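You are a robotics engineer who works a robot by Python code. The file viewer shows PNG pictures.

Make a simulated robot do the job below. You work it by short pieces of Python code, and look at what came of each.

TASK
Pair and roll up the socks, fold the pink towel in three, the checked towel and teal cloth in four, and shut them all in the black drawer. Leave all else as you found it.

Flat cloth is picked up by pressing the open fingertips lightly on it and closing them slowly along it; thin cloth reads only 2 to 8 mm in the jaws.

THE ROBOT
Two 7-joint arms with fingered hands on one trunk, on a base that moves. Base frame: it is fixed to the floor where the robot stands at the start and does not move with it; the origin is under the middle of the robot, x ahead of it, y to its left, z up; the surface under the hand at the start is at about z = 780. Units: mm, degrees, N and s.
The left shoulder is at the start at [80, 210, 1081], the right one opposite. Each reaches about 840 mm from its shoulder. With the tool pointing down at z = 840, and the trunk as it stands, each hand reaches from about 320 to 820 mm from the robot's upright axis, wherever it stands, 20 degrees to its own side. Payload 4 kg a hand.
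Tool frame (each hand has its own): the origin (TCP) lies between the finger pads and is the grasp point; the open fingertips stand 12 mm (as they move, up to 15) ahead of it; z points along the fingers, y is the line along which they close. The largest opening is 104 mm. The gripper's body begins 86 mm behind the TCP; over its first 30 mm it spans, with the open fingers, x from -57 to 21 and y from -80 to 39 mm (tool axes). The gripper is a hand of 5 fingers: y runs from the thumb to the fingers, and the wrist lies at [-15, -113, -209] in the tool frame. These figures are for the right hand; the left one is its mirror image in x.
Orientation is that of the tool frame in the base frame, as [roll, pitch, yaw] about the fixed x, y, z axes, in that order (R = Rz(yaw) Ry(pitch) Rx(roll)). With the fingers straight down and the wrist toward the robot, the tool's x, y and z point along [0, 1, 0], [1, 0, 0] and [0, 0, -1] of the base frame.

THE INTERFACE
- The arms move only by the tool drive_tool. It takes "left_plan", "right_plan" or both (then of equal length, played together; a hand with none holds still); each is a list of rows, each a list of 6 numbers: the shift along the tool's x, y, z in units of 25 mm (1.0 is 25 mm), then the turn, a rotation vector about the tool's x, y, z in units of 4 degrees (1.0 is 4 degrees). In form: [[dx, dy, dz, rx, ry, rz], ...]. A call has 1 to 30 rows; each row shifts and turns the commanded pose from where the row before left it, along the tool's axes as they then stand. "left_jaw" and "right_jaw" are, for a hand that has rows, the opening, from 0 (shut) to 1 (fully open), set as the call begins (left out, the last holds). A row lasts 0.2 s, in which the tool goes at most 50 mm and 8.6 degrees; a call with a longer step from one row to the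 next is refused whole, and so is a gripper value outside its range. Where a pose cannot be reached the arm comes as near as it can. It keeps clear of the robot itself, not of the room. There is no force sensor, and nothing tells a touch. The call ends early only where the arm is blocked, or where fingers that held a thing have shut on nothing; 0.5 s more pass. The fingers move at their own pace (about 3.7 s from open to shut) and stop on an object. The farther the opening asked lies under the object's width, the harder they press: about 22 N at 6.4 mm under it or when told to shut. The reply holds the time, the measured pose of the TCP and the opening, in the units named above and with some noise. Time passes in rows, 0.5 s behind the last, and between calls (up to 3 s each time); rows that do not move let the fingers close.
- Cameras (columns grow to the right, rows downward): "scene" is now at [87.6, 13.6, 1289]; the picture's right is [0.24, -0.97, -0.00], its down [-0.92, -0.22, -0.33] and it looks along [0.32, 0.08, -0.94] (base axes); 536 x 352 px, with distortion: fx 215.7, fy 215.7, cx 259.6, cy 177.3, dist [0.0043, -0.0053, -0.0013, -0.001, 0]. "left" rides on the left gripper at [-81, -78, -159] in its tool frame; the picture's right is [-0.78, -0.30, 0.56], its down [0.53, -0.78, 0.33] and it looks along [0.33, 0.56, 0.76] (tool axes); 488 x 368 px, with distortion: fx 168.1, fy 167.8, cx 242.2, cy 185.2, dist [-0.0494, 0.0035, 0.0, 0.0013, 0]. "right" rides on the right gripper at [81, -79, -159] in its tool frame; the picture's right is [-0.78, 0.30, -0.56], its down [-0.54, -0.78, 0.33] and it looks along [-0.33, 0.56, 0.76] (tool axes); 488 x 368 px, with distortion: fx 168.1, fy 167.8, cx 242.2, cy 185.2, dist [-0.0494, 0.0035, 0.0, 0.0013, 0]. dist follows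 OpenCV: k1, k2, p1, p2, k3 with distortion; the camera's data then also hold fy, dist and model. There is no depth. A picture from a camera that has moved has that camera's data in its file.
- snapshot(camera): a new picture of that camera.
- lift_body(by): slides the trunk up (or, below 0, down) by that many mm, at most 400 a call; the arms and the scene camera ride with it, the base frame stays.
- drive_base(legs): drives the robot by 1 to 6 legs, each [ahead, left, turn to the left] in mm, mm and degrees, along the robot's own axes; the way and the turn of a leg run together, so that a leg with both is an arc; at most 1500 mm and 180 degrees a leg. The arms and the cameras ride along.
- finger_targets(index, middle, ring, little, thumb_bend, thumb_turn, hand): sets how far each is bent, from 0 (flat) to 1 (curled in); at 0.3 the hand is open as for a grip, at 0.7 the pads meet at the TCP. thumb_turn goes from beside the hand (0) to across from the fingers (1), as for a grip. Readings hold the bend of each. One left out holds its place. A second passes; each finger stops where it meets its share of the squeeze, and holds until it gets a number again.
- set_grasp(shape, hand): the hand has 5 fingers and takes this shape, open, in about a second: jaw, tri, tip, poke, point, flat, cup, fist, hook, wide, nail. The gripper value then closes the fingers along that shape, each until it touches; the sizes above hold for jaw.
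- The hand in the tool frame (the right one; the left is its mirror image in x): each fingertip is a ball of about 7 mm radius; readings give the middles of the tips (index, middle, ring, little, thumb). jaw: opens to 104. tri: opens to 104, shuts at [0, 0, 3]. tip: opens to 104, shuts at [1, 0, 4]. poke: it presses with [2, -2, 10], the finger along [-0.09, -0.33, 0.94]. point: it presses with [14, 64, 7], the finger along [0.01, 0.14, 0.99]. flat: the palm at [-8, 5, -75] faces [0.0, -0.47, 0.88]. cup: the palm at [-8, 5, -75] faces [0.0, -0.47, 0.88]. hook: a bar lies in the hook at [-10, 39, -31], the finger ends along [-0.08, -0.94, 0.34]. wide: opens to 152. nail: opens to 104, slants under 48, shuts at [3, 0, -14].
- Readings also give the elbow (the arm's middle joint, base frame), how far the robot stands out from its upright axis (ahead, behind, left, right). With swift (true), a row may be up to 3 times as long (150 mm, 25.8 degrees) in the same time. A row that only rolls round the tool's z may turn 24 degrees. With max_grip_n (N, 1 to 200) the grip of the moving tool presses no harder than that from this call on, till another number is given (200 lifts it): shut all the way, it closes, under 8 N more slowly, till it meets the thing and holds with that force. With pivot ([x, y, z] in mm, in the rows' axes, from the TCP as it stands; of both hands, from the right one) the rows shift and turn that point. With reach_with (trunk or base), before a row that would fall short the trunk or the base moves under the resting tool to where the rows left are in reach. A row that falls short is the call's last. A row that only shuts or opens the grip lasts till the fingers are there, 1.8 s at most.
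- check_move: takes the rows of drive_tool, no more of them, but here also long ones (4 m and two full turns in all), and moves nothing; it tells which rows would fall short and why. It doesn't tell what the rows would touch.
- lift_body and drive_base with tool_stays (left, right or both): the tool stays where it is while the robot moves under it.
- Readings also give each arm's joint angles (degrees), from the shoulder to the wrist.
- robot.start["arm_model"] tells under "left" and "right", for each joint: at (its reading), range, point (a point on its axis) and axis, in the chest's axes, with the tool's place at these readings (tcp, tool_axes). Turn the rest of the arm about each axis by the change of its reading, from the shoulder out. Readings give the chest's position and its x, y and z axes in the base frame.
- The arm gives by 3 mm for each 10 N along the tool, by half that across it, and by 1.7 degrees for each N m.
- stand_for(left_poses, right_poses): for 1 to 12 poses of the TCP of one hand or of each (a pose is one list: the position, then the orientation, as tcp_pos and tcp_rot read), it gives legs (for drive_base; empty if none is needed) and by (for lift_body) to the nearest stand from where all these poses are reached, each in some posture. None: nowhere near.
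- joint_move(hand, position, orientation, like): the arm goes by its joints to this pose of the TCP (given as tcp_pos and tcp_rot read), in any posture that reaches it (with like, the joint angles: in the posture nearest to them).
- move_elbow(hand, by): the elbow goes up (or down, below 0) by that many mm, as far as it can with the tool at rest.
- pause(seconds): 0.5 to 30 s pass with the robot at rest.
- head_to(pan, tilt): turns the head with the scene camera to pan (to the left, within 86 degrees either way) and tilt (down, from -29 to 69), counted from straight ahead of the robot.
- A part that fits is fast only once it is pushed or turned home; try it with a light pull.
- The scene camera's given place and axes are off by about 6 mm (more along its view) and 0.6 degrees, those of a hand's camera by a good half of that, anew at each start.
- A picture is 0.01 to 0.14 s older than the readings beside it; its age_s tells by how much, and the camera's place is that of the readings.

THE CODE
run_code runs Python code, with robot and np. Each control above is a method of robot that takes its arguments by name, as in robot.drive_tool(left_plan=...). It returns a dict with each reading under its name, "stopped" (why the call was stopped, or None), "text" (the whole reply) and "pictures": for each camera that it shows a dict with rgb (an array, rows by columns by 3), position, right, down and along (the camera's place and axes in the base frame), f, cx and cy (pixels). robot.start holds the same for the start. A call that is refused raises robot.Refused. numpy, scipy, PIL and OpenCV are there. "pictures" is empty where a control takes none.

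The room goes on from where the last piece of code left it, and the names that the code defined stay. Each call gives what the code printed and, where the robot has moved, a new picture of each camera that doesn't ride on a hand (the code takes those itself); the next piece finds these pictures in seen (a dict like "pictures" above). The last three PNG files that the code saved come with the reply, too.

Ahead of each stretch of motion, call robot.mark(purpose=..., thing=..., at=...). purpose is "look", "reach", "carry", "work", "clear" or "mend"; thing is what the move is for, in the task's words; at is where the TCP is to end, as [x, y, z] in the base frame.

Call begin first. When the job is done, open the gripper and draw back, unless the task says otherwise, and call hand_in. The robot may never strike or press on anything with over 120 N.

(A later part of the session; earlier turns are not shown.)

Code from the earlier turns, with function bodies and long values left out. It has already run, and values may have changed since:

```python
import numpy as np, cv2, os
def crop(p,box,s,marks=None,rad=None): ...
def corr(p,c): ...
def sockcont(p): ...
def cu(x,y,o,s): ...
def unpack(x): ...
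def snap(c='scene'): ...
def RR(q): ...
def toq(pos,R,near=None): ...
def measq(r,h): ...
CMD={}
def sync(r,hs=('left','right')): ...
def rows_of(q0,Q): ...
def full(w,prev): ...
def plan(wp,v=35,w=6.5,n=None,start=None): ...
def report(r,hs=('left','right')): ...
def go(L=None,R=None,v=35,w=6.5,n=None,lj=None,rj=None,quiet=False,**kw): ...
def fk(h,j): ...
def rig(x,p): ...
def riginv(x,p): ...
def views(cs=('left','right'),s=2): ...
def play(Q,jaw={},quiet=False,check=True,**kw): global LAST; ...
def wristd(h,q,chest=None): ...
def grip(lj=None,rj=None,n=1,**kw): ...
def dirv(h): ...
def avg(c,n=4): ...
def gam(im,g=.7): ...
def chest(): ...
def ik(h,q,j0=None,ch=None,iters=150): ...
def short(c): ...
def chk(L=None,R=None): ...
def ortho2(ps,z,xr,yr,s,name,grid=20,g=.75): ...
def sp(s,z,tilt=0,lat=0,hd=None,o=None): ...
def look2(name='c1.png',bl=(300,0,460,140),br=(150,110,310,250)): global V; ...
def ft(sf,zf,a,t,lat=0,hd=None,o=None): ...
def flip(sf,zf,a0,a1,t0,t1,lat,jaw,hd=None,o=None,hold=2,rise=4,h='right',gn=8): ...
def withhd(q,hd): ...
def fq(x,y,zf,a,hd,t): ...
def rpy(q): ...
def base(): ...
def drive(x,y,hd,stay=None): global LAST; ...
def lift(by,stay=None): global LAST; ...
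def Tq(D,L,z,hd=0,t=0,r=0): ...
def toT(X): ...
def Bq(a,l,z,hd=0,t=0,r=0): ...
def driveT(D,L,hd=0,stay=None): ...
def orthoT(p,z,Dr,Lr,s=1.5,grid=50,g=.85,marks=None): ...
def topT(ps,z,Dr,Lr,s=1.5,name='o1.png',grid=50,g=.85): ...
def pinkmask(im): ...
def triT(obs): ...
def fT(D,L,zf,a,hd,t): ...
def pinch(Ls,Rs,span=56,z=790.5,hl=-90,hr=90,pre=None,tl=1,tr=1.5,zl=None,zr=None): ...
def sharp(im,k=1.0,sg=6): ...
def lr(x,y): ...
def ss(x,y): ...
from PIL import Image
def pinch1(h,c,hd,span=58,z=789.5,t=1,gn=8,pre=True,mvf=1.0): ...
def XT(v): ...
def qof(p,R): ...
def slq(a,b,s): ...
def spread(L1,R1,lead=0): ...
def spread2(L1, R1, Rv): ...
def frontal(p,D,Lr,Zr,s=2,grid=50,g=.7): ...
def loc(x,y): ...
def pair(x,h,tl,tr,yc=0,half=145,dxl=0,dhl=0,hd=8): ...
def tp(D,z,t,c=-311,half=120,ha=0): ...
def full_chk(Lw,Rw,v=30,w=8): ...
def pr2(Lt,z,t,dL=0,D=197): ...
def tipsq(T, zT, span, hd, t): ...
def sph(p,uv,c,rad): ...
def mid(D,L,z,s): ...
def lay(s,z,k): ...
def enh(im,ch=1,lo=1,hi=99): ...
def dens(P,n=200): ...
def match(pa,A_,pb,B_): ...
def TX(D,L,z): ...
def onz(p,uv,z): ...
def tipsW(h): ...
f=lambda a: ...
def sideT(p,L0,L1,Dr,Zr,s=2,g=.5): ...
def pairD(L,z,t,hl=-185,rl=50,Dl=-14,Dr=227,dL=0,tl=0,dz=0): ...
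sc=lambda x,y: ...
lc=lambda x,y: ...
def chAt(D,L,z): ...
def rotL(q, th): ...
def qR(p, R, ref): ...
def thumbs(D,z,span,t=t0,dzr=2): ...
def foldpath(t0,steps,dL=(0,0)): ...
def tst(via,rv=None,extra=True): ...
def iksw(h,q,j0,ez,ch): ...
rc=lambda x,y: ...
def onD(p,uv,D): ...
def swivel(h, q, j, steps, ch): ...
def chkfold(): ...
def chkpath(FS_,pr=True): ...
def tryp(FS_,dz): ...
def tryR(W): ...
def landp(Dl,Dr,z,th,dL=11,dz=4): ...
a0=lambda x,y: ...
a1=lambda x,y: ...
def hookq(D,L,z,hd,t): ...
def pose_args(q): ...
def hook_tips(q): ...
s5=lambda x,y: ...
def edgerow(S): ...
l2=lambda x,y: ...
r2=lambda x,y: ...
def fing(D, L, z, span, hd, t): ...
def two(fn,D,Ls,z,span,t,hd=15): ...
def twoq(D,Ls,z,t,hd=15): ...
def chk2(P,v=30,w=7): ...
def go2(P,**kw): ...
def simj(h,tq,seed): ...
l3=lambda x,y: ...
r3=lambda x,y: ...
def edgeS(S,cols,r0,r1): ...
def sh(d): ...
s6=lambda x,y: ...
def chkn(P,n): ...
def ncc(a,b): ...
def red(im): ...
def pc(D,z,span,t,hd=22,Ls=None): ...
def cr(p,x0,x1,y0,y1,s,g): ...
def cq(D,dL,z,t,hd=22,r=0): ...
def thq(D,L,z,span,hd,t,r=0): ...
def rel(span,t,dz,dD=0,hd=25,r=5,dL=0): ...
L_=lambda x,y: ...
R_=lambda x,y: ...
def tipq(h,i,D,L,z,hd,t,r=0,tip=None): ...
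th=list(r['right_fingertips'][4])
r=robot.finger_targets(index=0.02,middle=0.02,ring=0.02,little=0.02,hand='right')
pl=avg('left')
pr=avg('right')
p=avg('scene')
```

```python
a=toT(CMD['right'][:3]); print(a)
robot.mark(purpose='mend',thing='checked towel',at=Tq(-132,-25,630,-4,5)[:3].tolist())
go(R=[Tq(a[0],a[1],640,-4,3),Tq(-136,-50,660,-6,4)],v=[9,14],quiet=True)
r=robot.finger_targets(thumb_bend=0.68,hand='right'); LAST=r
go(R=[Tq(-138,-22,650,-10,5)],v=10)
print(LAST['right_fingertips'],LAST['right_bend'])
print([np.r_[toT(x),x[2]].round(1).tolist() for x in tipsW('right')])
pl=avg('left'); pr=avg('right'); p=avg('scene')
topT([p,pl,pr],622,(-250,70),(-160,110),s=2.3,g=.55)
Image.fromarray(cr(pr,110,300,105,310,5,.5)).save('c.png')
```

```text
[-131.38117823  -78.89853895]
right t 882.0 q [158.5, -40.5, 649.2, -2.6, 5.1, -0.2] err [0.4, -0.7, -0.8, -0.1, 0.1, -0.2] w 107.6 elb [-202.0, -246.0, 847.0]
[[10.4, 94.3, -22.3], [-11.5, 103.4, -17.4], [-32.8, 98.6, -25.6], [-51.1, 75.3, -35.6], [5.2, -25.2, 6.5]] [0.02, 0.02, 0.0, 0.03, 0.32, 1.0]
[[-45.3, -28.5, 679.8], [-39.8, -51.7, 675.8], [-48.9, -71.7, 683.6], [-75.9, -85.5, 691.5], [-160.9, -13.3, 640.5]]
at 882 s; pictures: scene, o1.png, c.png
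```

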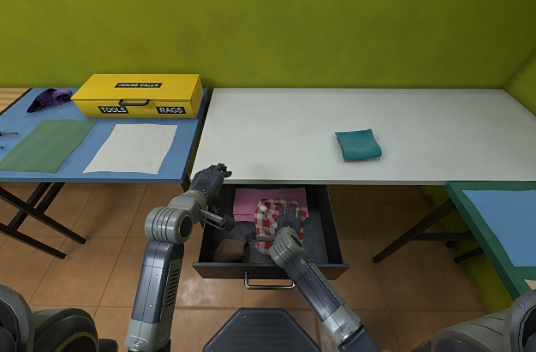

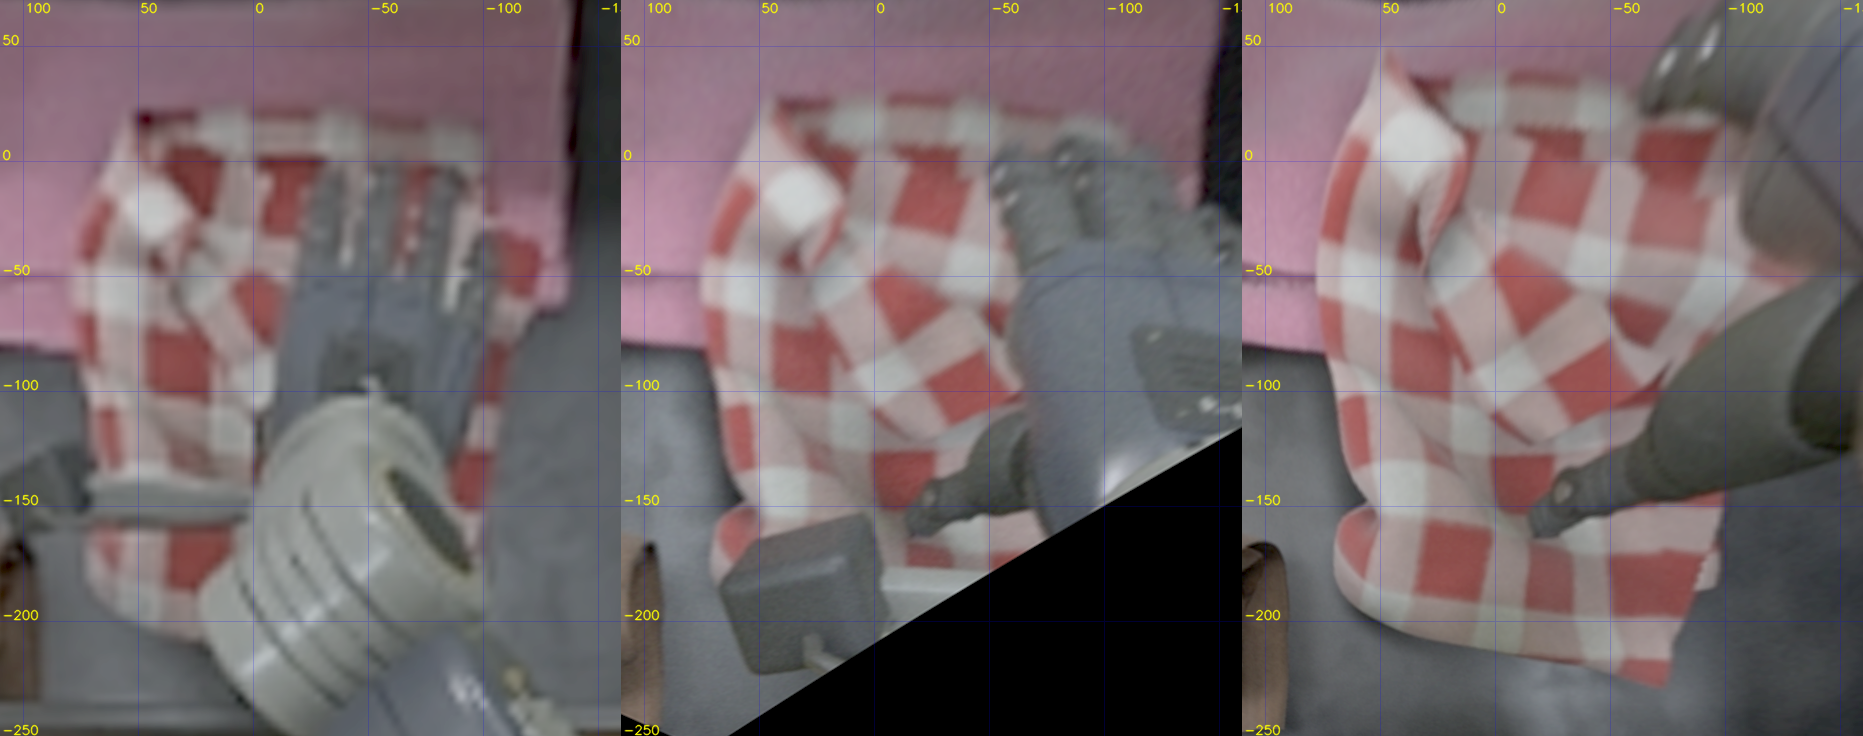

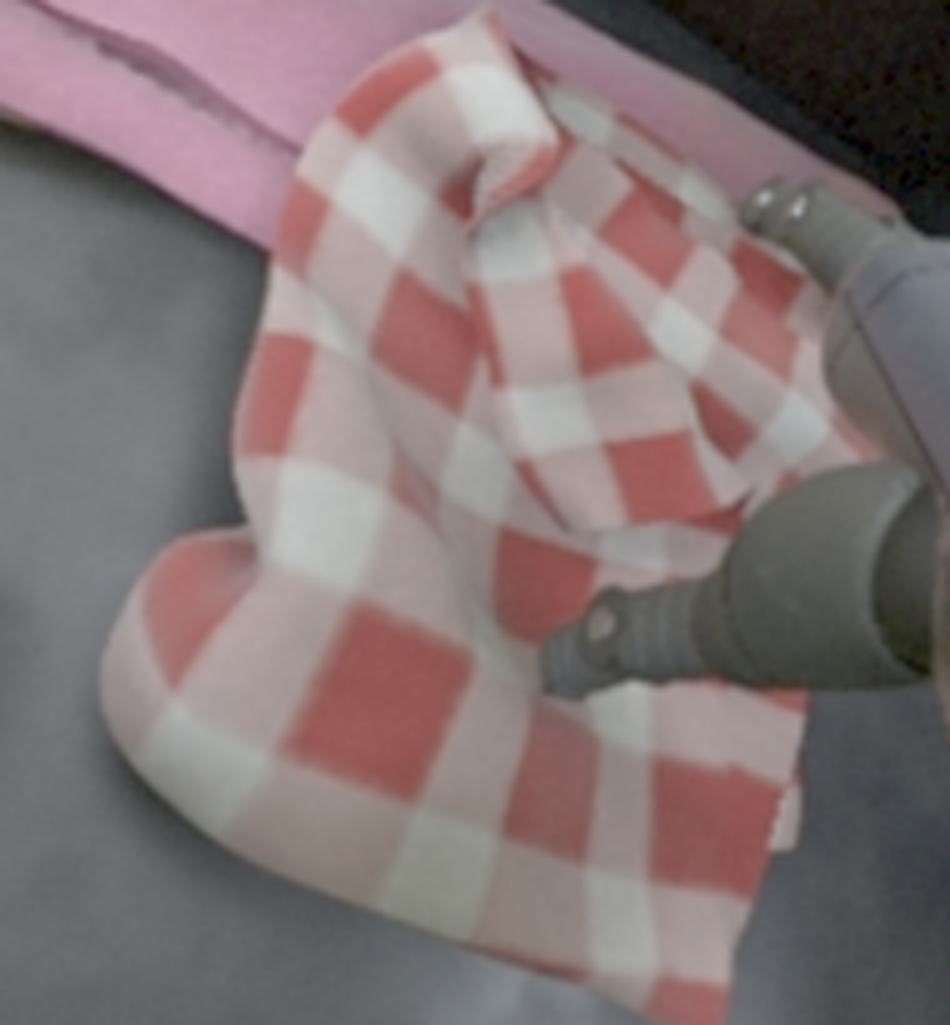

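```python
go(R=[Tq(-134,-26,643,-10,5)],n=2,quiet=True)
print(LAST['right_fingertips'],LAST['right_bend'])
print([np.r_[toT(x),x[2]].round(1).tolist() for x in tipsW('right')])
pr=avg('right');Image.fromarray(cr(pr,110,300,105,310,5,.5)).save('c.png')
```

```text
[[10.4, 94.3, -22.3], [-11.5, 103.4, -17.4], [-32.8, 98.6, -25.6], [-51.1, 75.3, -35.6], [5.2, -25.2, 6.5]] [0.02, 0.02, 0.0, 0.03, 0.32, 1.0]
[[-41.0, -32.6, 672.0], [-35.4, -55.9, 668.0], [-44.6, -75.9, 675.8], [-71.5, -89.7, 683.7], [-156.6, -17.7, 632.7]]
at 883 s; pictures: scene, c.png
```

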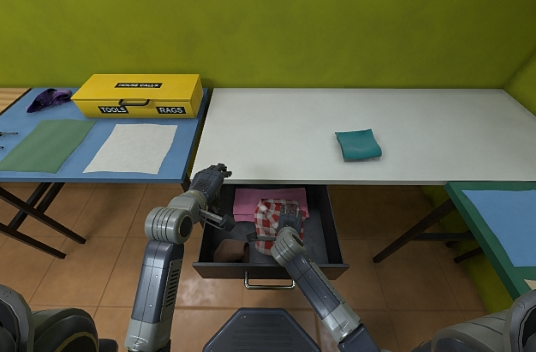

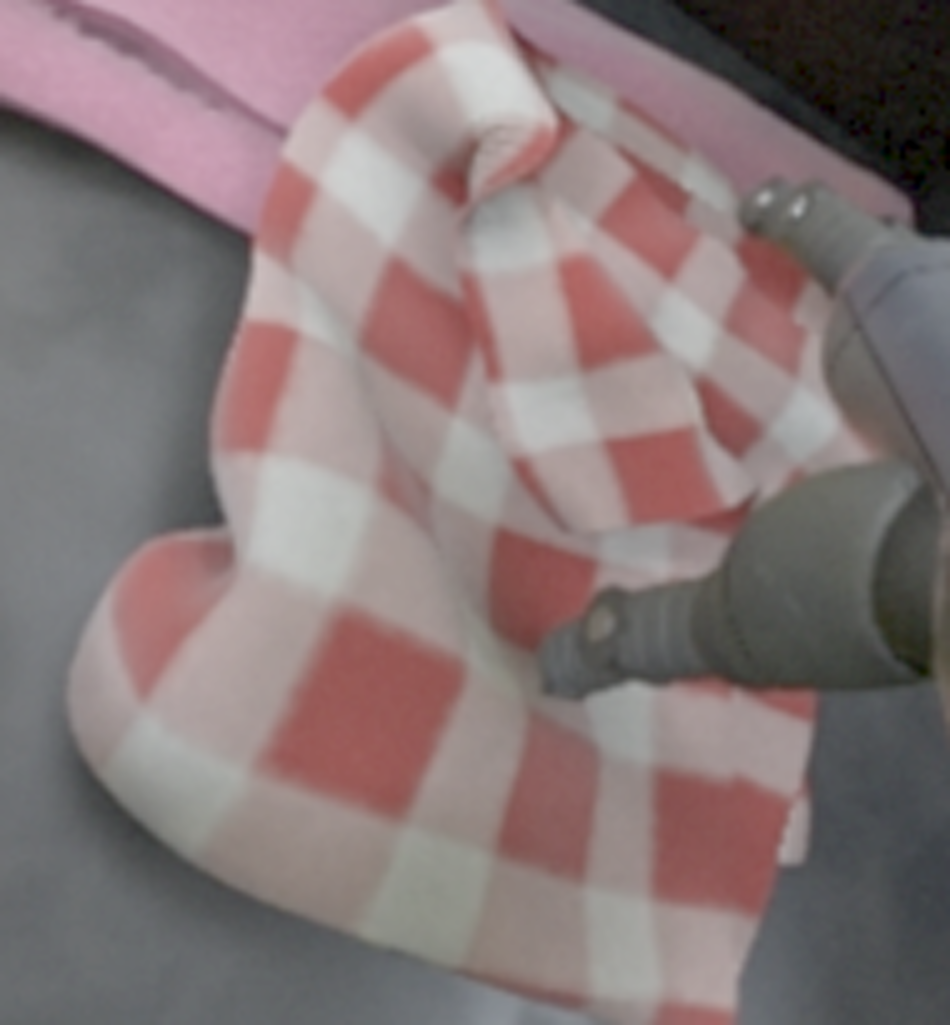

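```python
th=[5.2,-25.2,6.5]
Pq=[tipq('right',4,-138,-45,628,-6,6,tip=th),tipq('right',4,-116,-52,625.5,-2,9,tip=th),tipq('right',4,-94,-46,626,0,12,tip=th)]
print([np.r_[toT(q[:3]),q[2]].round() for q in Pq])
go(R=Pq,v=[10,7,6])
print([np.r_[toT(x),x[2]].round(1).tolist() for x in tipsW('right')])
pl=avg('left'); pr=avg('right')
Image.fromarray(np.hstack([cr(pr,110,300,95,300,5,.5),cr(pl,310,488,140,345,5,.5)])).save('c.png')
```

```text
[array([-114.,  -53.,  637.]), array([-92., -58., 636.]), array([-71., -51., 638.])]
right t 885.4 q [228.9, -60.3, 635.9, 7.5, 11.6, 0.0] err [0.3, -0.3, -1.7, -0.0, -0.4, 0.0] w 107.9 elb [-187.0, -236.0, 845.0]
[[17.5, -41.1, 676.7], [27.4, -63.0, 673.7], [21.0, -84.3, 680.8], [-3.8, -102.6, 685.9], [-93.8, -46.3, 624.5]]
at 885 s; pictures: scene, c.png
```

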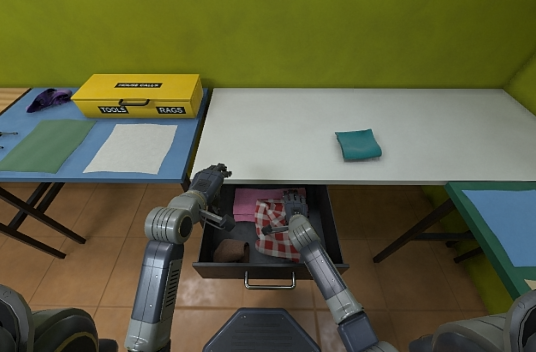

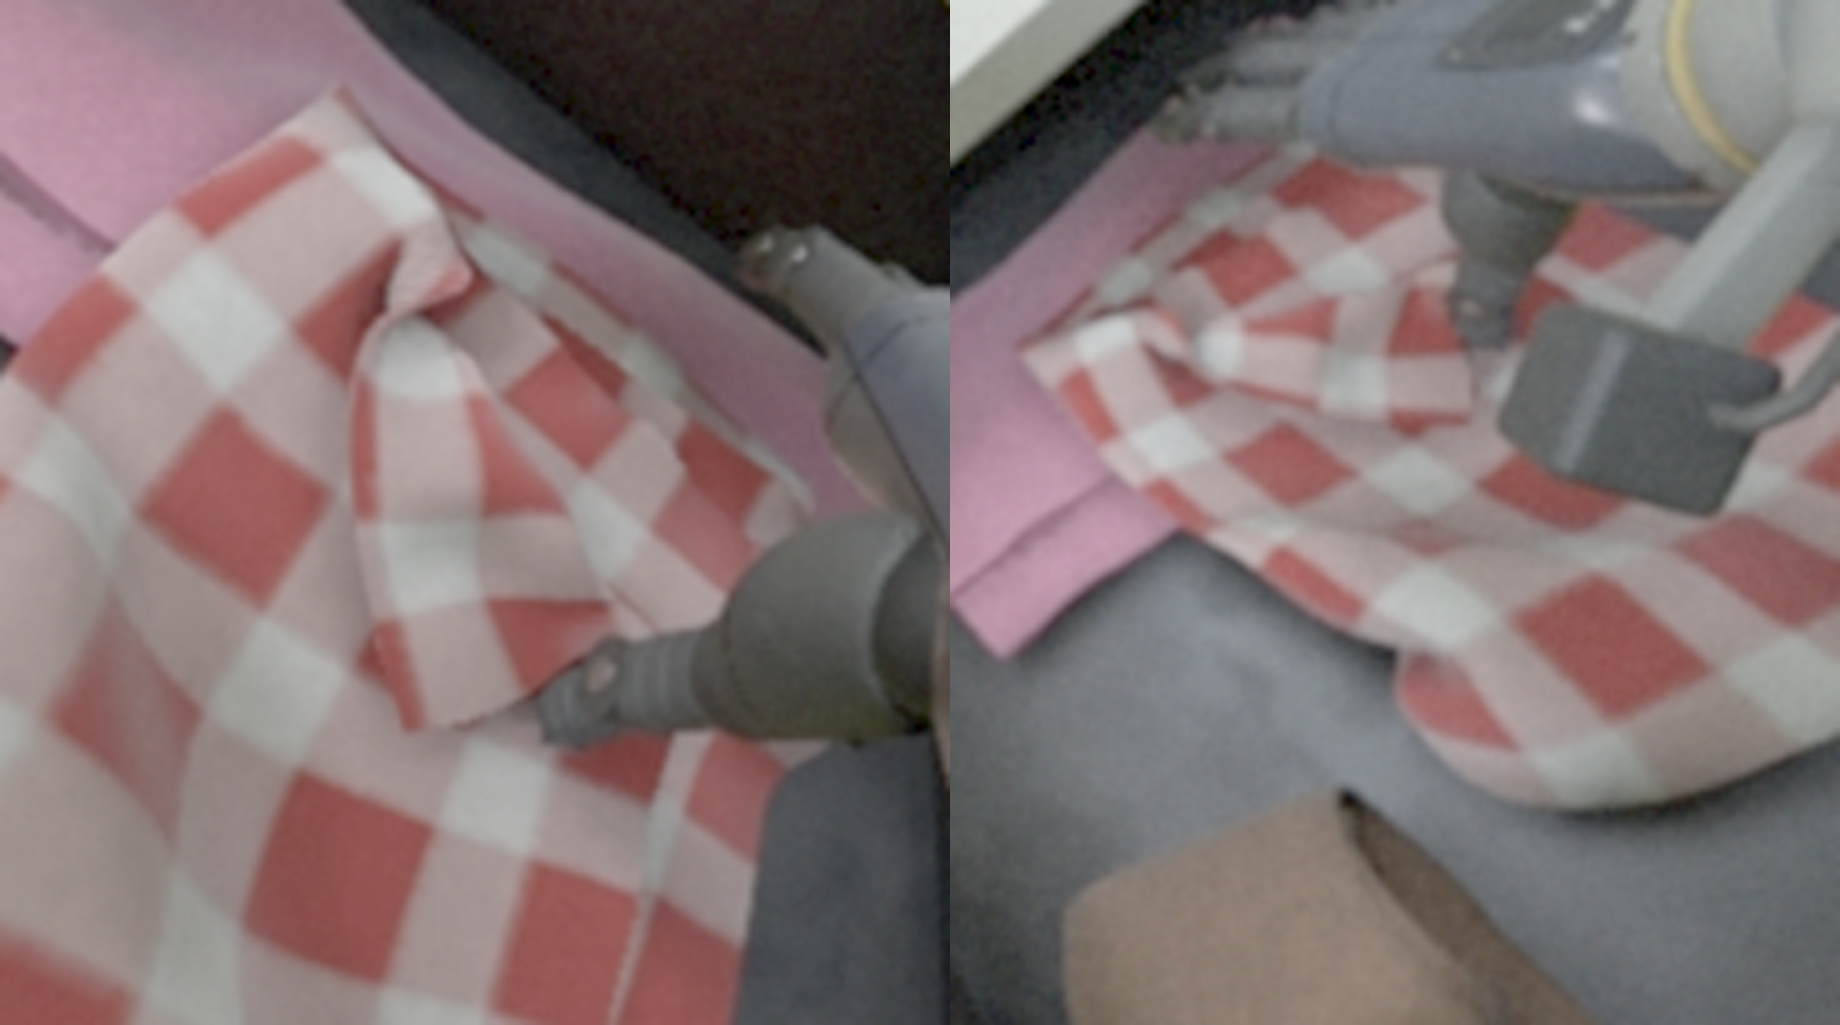

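```python
Pq=[tipq('right',4,-74,-38,631,0,16,tip=th),tipq('right',4,-48,-38,636,0,22,tip=th)]
print([np.r_[toT(q[:3]),q[2]].round() for q in Pq])
go(R=Pq,v=[6,7])
print([np.r_[toT(x),x[2]].round(1).tolist() for x in tipsW('right')])
pl=avg('left'); pr=avg('right')
Image.fromarray(np.hstack([cr(pr,110,300,115,320,5,.5),cr(pl,300,488,120,325,5,.5)])).save('c.png')
```

```text
[array([-52., -43., 644.]), array([-27., -43., 651.])]
right t 887.5 q [270.7, -46.3, 649.7, 7.6, 21.8, -0.1] err [-0.1, 0.1, -1.8, 0.1, -0.2, -0.1] w 108.2 elb [-169.0, -232.0, 845.0]
[[52.1, -32.5, 705.4], [62.4, -54.4, 704.3], [54.9, -75.7, 710.1], [29.6, -94.0, 710.8], [-49.2, -38.1, 635.0]]
at 888 s; pictures: scene, c.png
```

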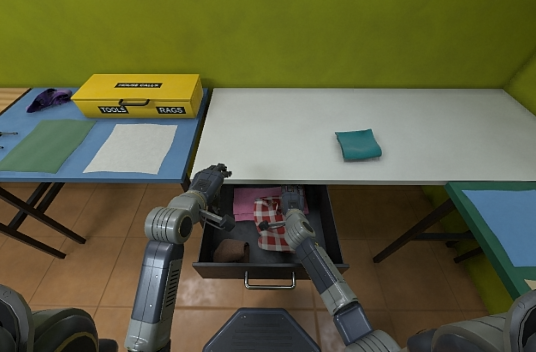

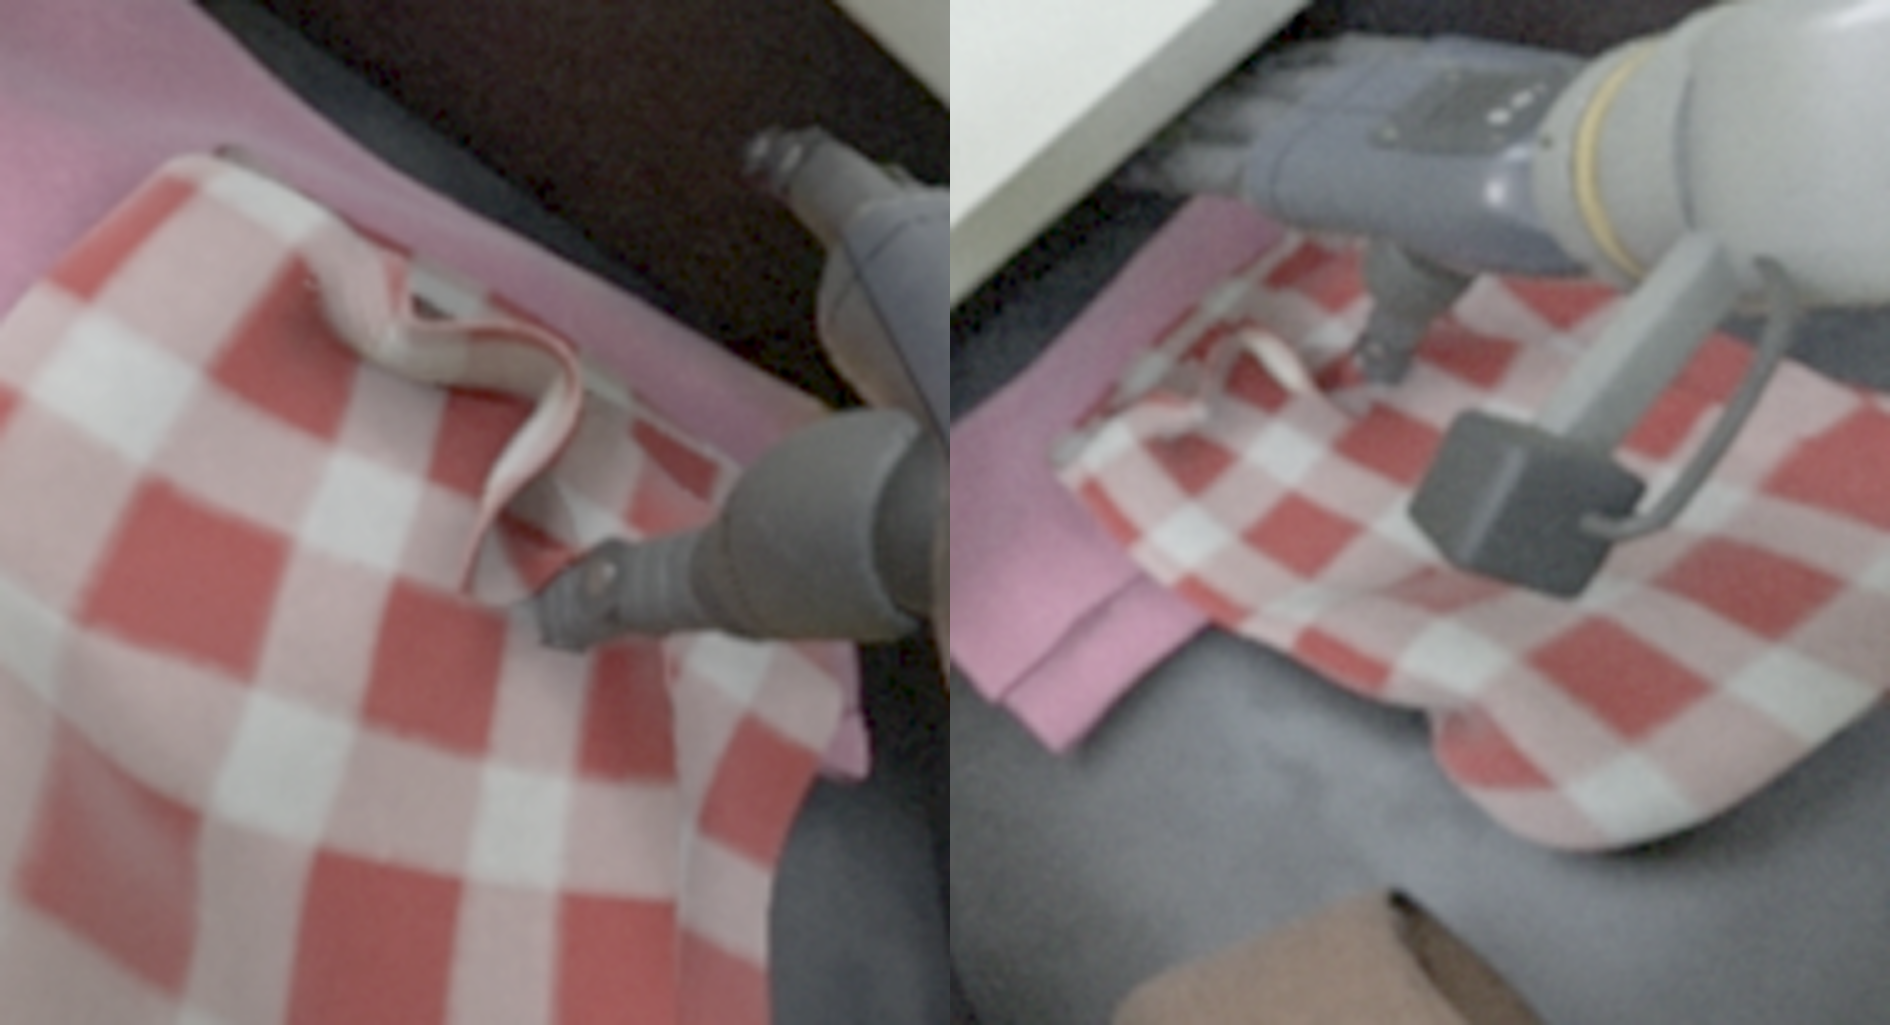

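```python
r=robot.finger_targets(thumb_bend=0.74,hand='right'); LAST=r
print(r['right_fingertips'][4],r['right_bend'],np.r_[toT(tipsW('right')[4]),tipsW('right')[4][2]].round())
go(R=[Tq(-19,-47,644,0,22)],n=3)
print(LAST['right_fingertips'][4],[np.r_[toT(x),x[2]].round(1).tolist() for x in tipsW('right')])
pl=avg('left'); pr=avg('right')
Image.fromarray(np.hstack([cr(pr,110,300,115,320,5,.5),cr(pl,300,488,120,325,5,.5)])).save('c.png')
```

```text
[6.1, -16.8, 6.0] [0.02, 0.02, 0.0, 0.03, 0.32, 1.0] [-41. -37. 638.]
right t 890.1 q [279.4, -49.4, 643.1, 7.6, 21.8, -0.1] err [0.1, -0.3, -0.9, 0.1, -0.2, -0.1] w 97.7 elb [-162.0, -230.0, 845.0]
[6.3, -14.1, 6.1] [[60.3, -36.7, 698.8], [70.6, -58.6, 697.7], [63.2, -79.9, 703.5], [37.8, -98.2, 704.2], [-29.8, -41.1, 632.2]]
at 890 s; pictures: scene, c.png
```

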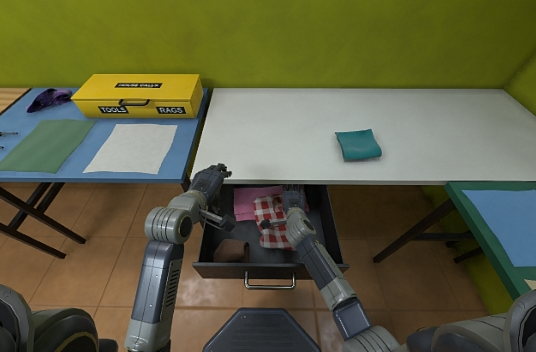

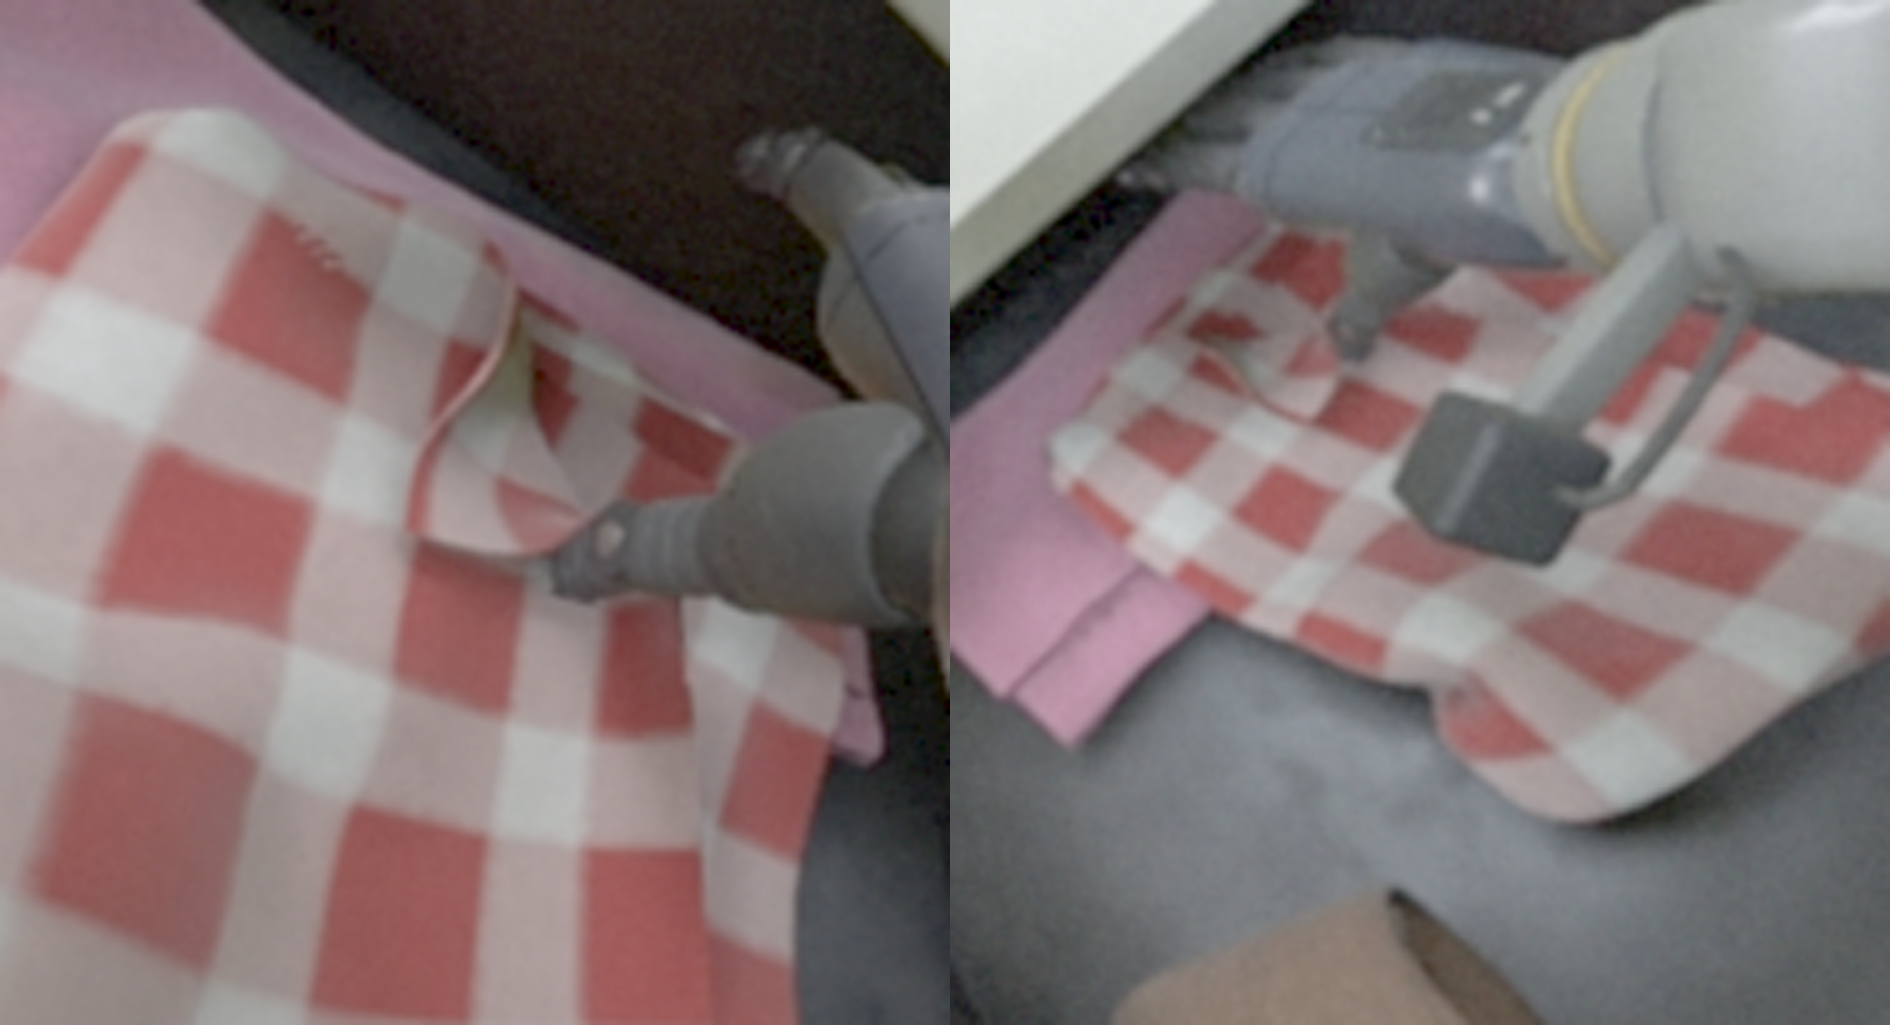

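```python
print(triT([(pl,(372,203.6)),(pr,(193.6,222))]))
p=avg('scene'); topT([p,pl,pr],628,(-250,80),(-160,110),s=2.3,g=.55)
```

```text
(array([-48.1,  -3.5, 636.9]), array([0.2, 0.4]))
at 890 s; pictures: o1.png
```

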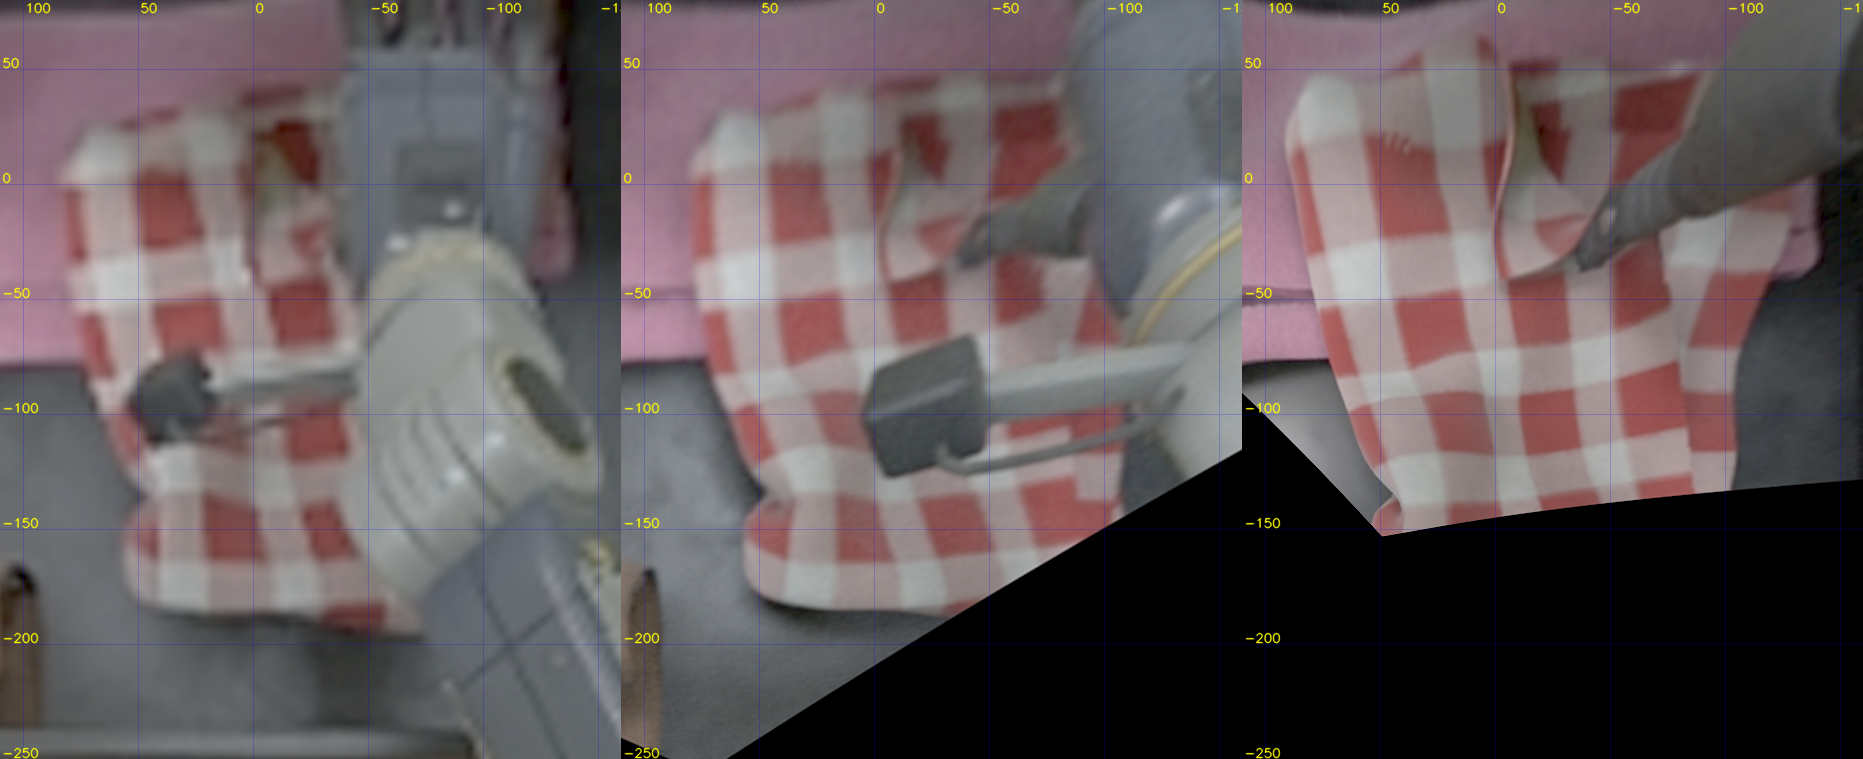

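```python
robot.mark(purpose='mend',thing='checked towel',at=Tq(-180,-62,690,0,2)[:3].tolist())
go(R=[Tq(-28,-48,664,0,21),Tq(-90,-55,695,0,13),Tq(-170,-66,695,0,2)],v=[9,20,20],rj=0.4)
print(LAST['right_fingertips'],LAST['right_bend'])
pl=avg('left'); pr=avg('right'); p=avg('scene')
topT([p,pl,pr],624,(-250,110),(-170,180),s=1.8,g=.55)
Image.fromarray(cr(pr,90,320,70,300,4.5,.5)).save('c.png')
```

```text
right t 892.8 q [132.8, -87.9, 693.8, 7.4, 1.7, 0.1] err [0.7, -0.3, -1.2, -0.1, -0.3, 0.1] w 40.6 elb [-251.0, -253.0, 856.0]
[[6.2, 27.7, 5.0], [-10.8, 28.4, 4.1], [-27.6, 27.8, 0.4], [-41.8, 29.7, -11.8], [0.4, -28.8, 2.7]] [0.54, 0.54, 0.54, 0.54, 0.55, 1.0]
at 893 s; pictures: scene, o1.png, c.png
```

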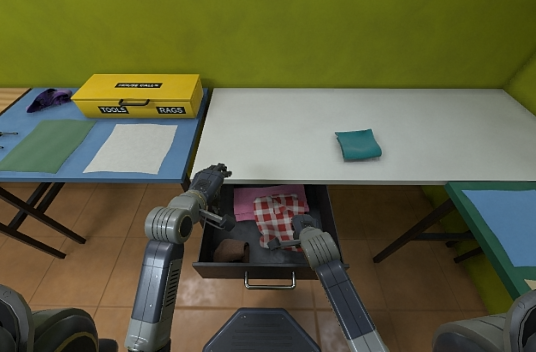

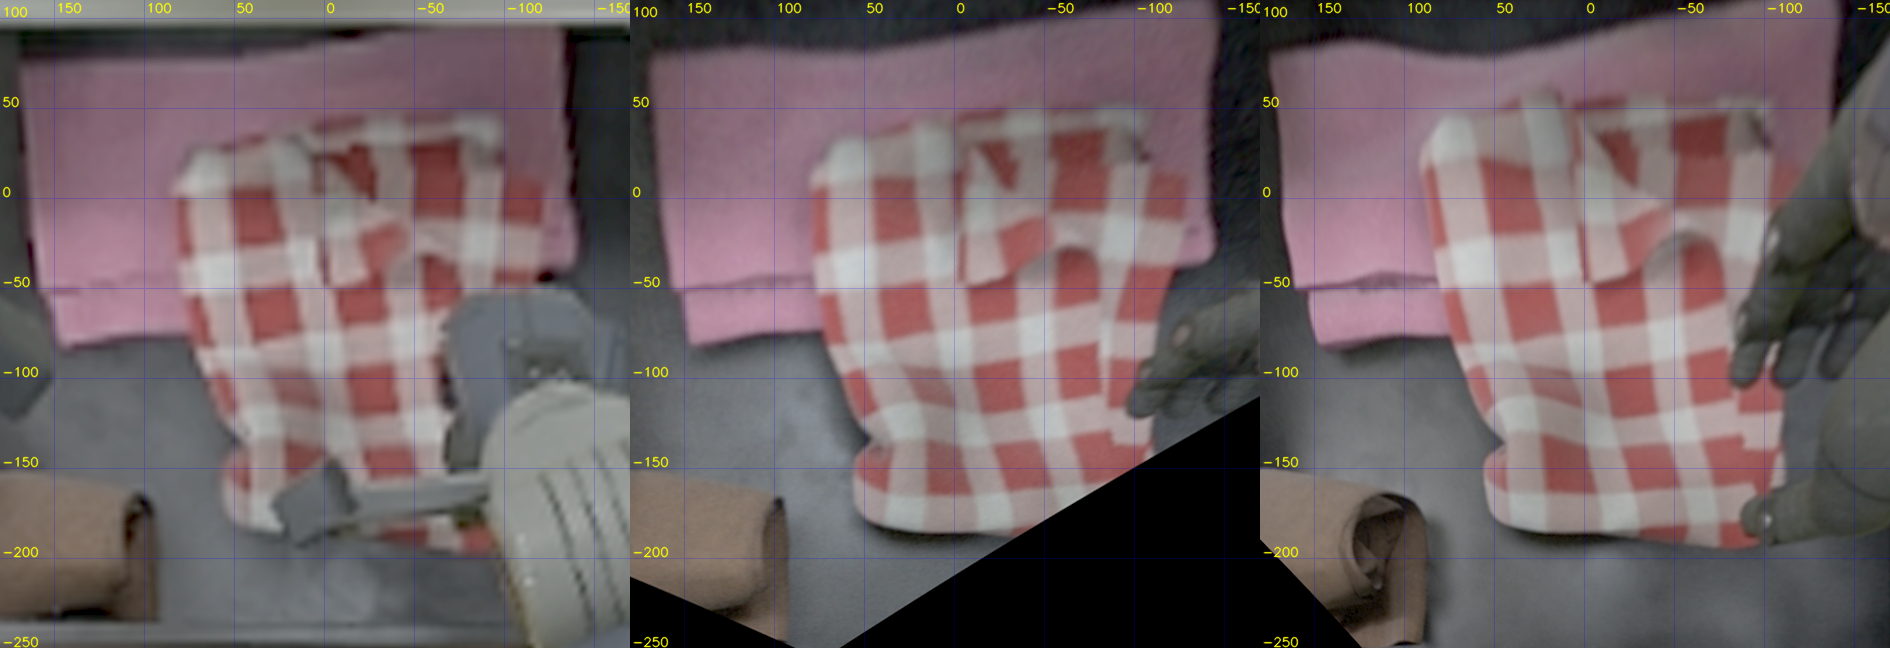

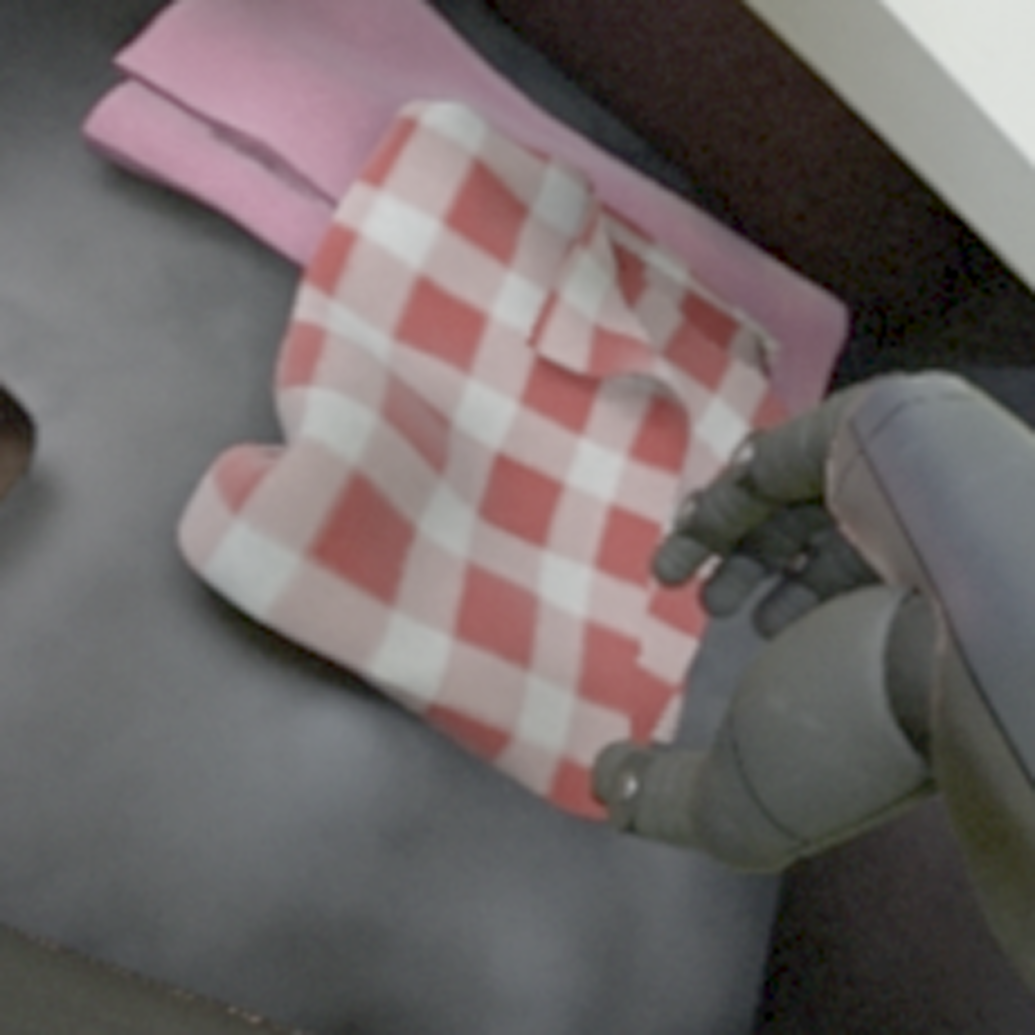

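```python
robot.mark(purpose='mend',thing='checked towel',at=Tq(-176,-42,625,-5,0)[:3].tolist())
go(R=[Tq(-135,-50,660,0,1),Tq(-122,-42,640,0,0.5),Tq(-122,-42,625.3,0,0)],v=[16,12,6])
print([np.r_[toT(x),x[2]].round(1).tolist() for x in tipsW('right')])
```

```text
right t 894.8 q [177.1, -58.0, 625.2, 7.5, -0.1, -0.1] err [0.6, -0.4, -0.1, -0.0, -0.1, -0.1] w 40.6 elb [-194.0, -239.0, 846.0]
[[-93.8, -36.3, 620.1], [-93.1, -53.3, 621.1], [-93.7, -70.1, 624.8], [-91.8, -84.3, 637.0], [-150.3, -42.1, 622.5]]
at 895 s; pictures: scene
```

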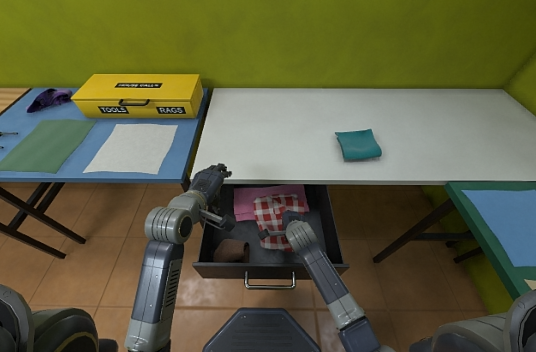

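```python
go(R=[Tq(-174,-42,625.9,-5,-2.5)],v=7)
print([np.r_[toT(x),x[2]].round(1).tolist() for x in tipsW('right')])
pl=avg('left'); pr=avg('right'); p=avg('scene')
topT([p,pl,pr],624,(-280,110),(-170,180),s=1.8,g=.55)
Image.fromarray(cr(pr,90,320,70,300,4.5,.5)).save('c.png')
```

```text
right t 896.8 q [125.3, -65.2, 625.6, 2.7, -2.4, -0.2] err [0.3, -0.8, -0.3, 0.2, 0.1, -0.2] w 33.7 elb [-229.0, -251.0, 851.0]
[[-150.7, -39.2, 620.3], [-150.9, -54.8, 622.1], [-157.1, -72.5, 624.6], [-156.3, -87.3, 637.5], [-195.1, -41.2, 624.5]]
at 897 s; pictures: scene, o1.png, c.png
```

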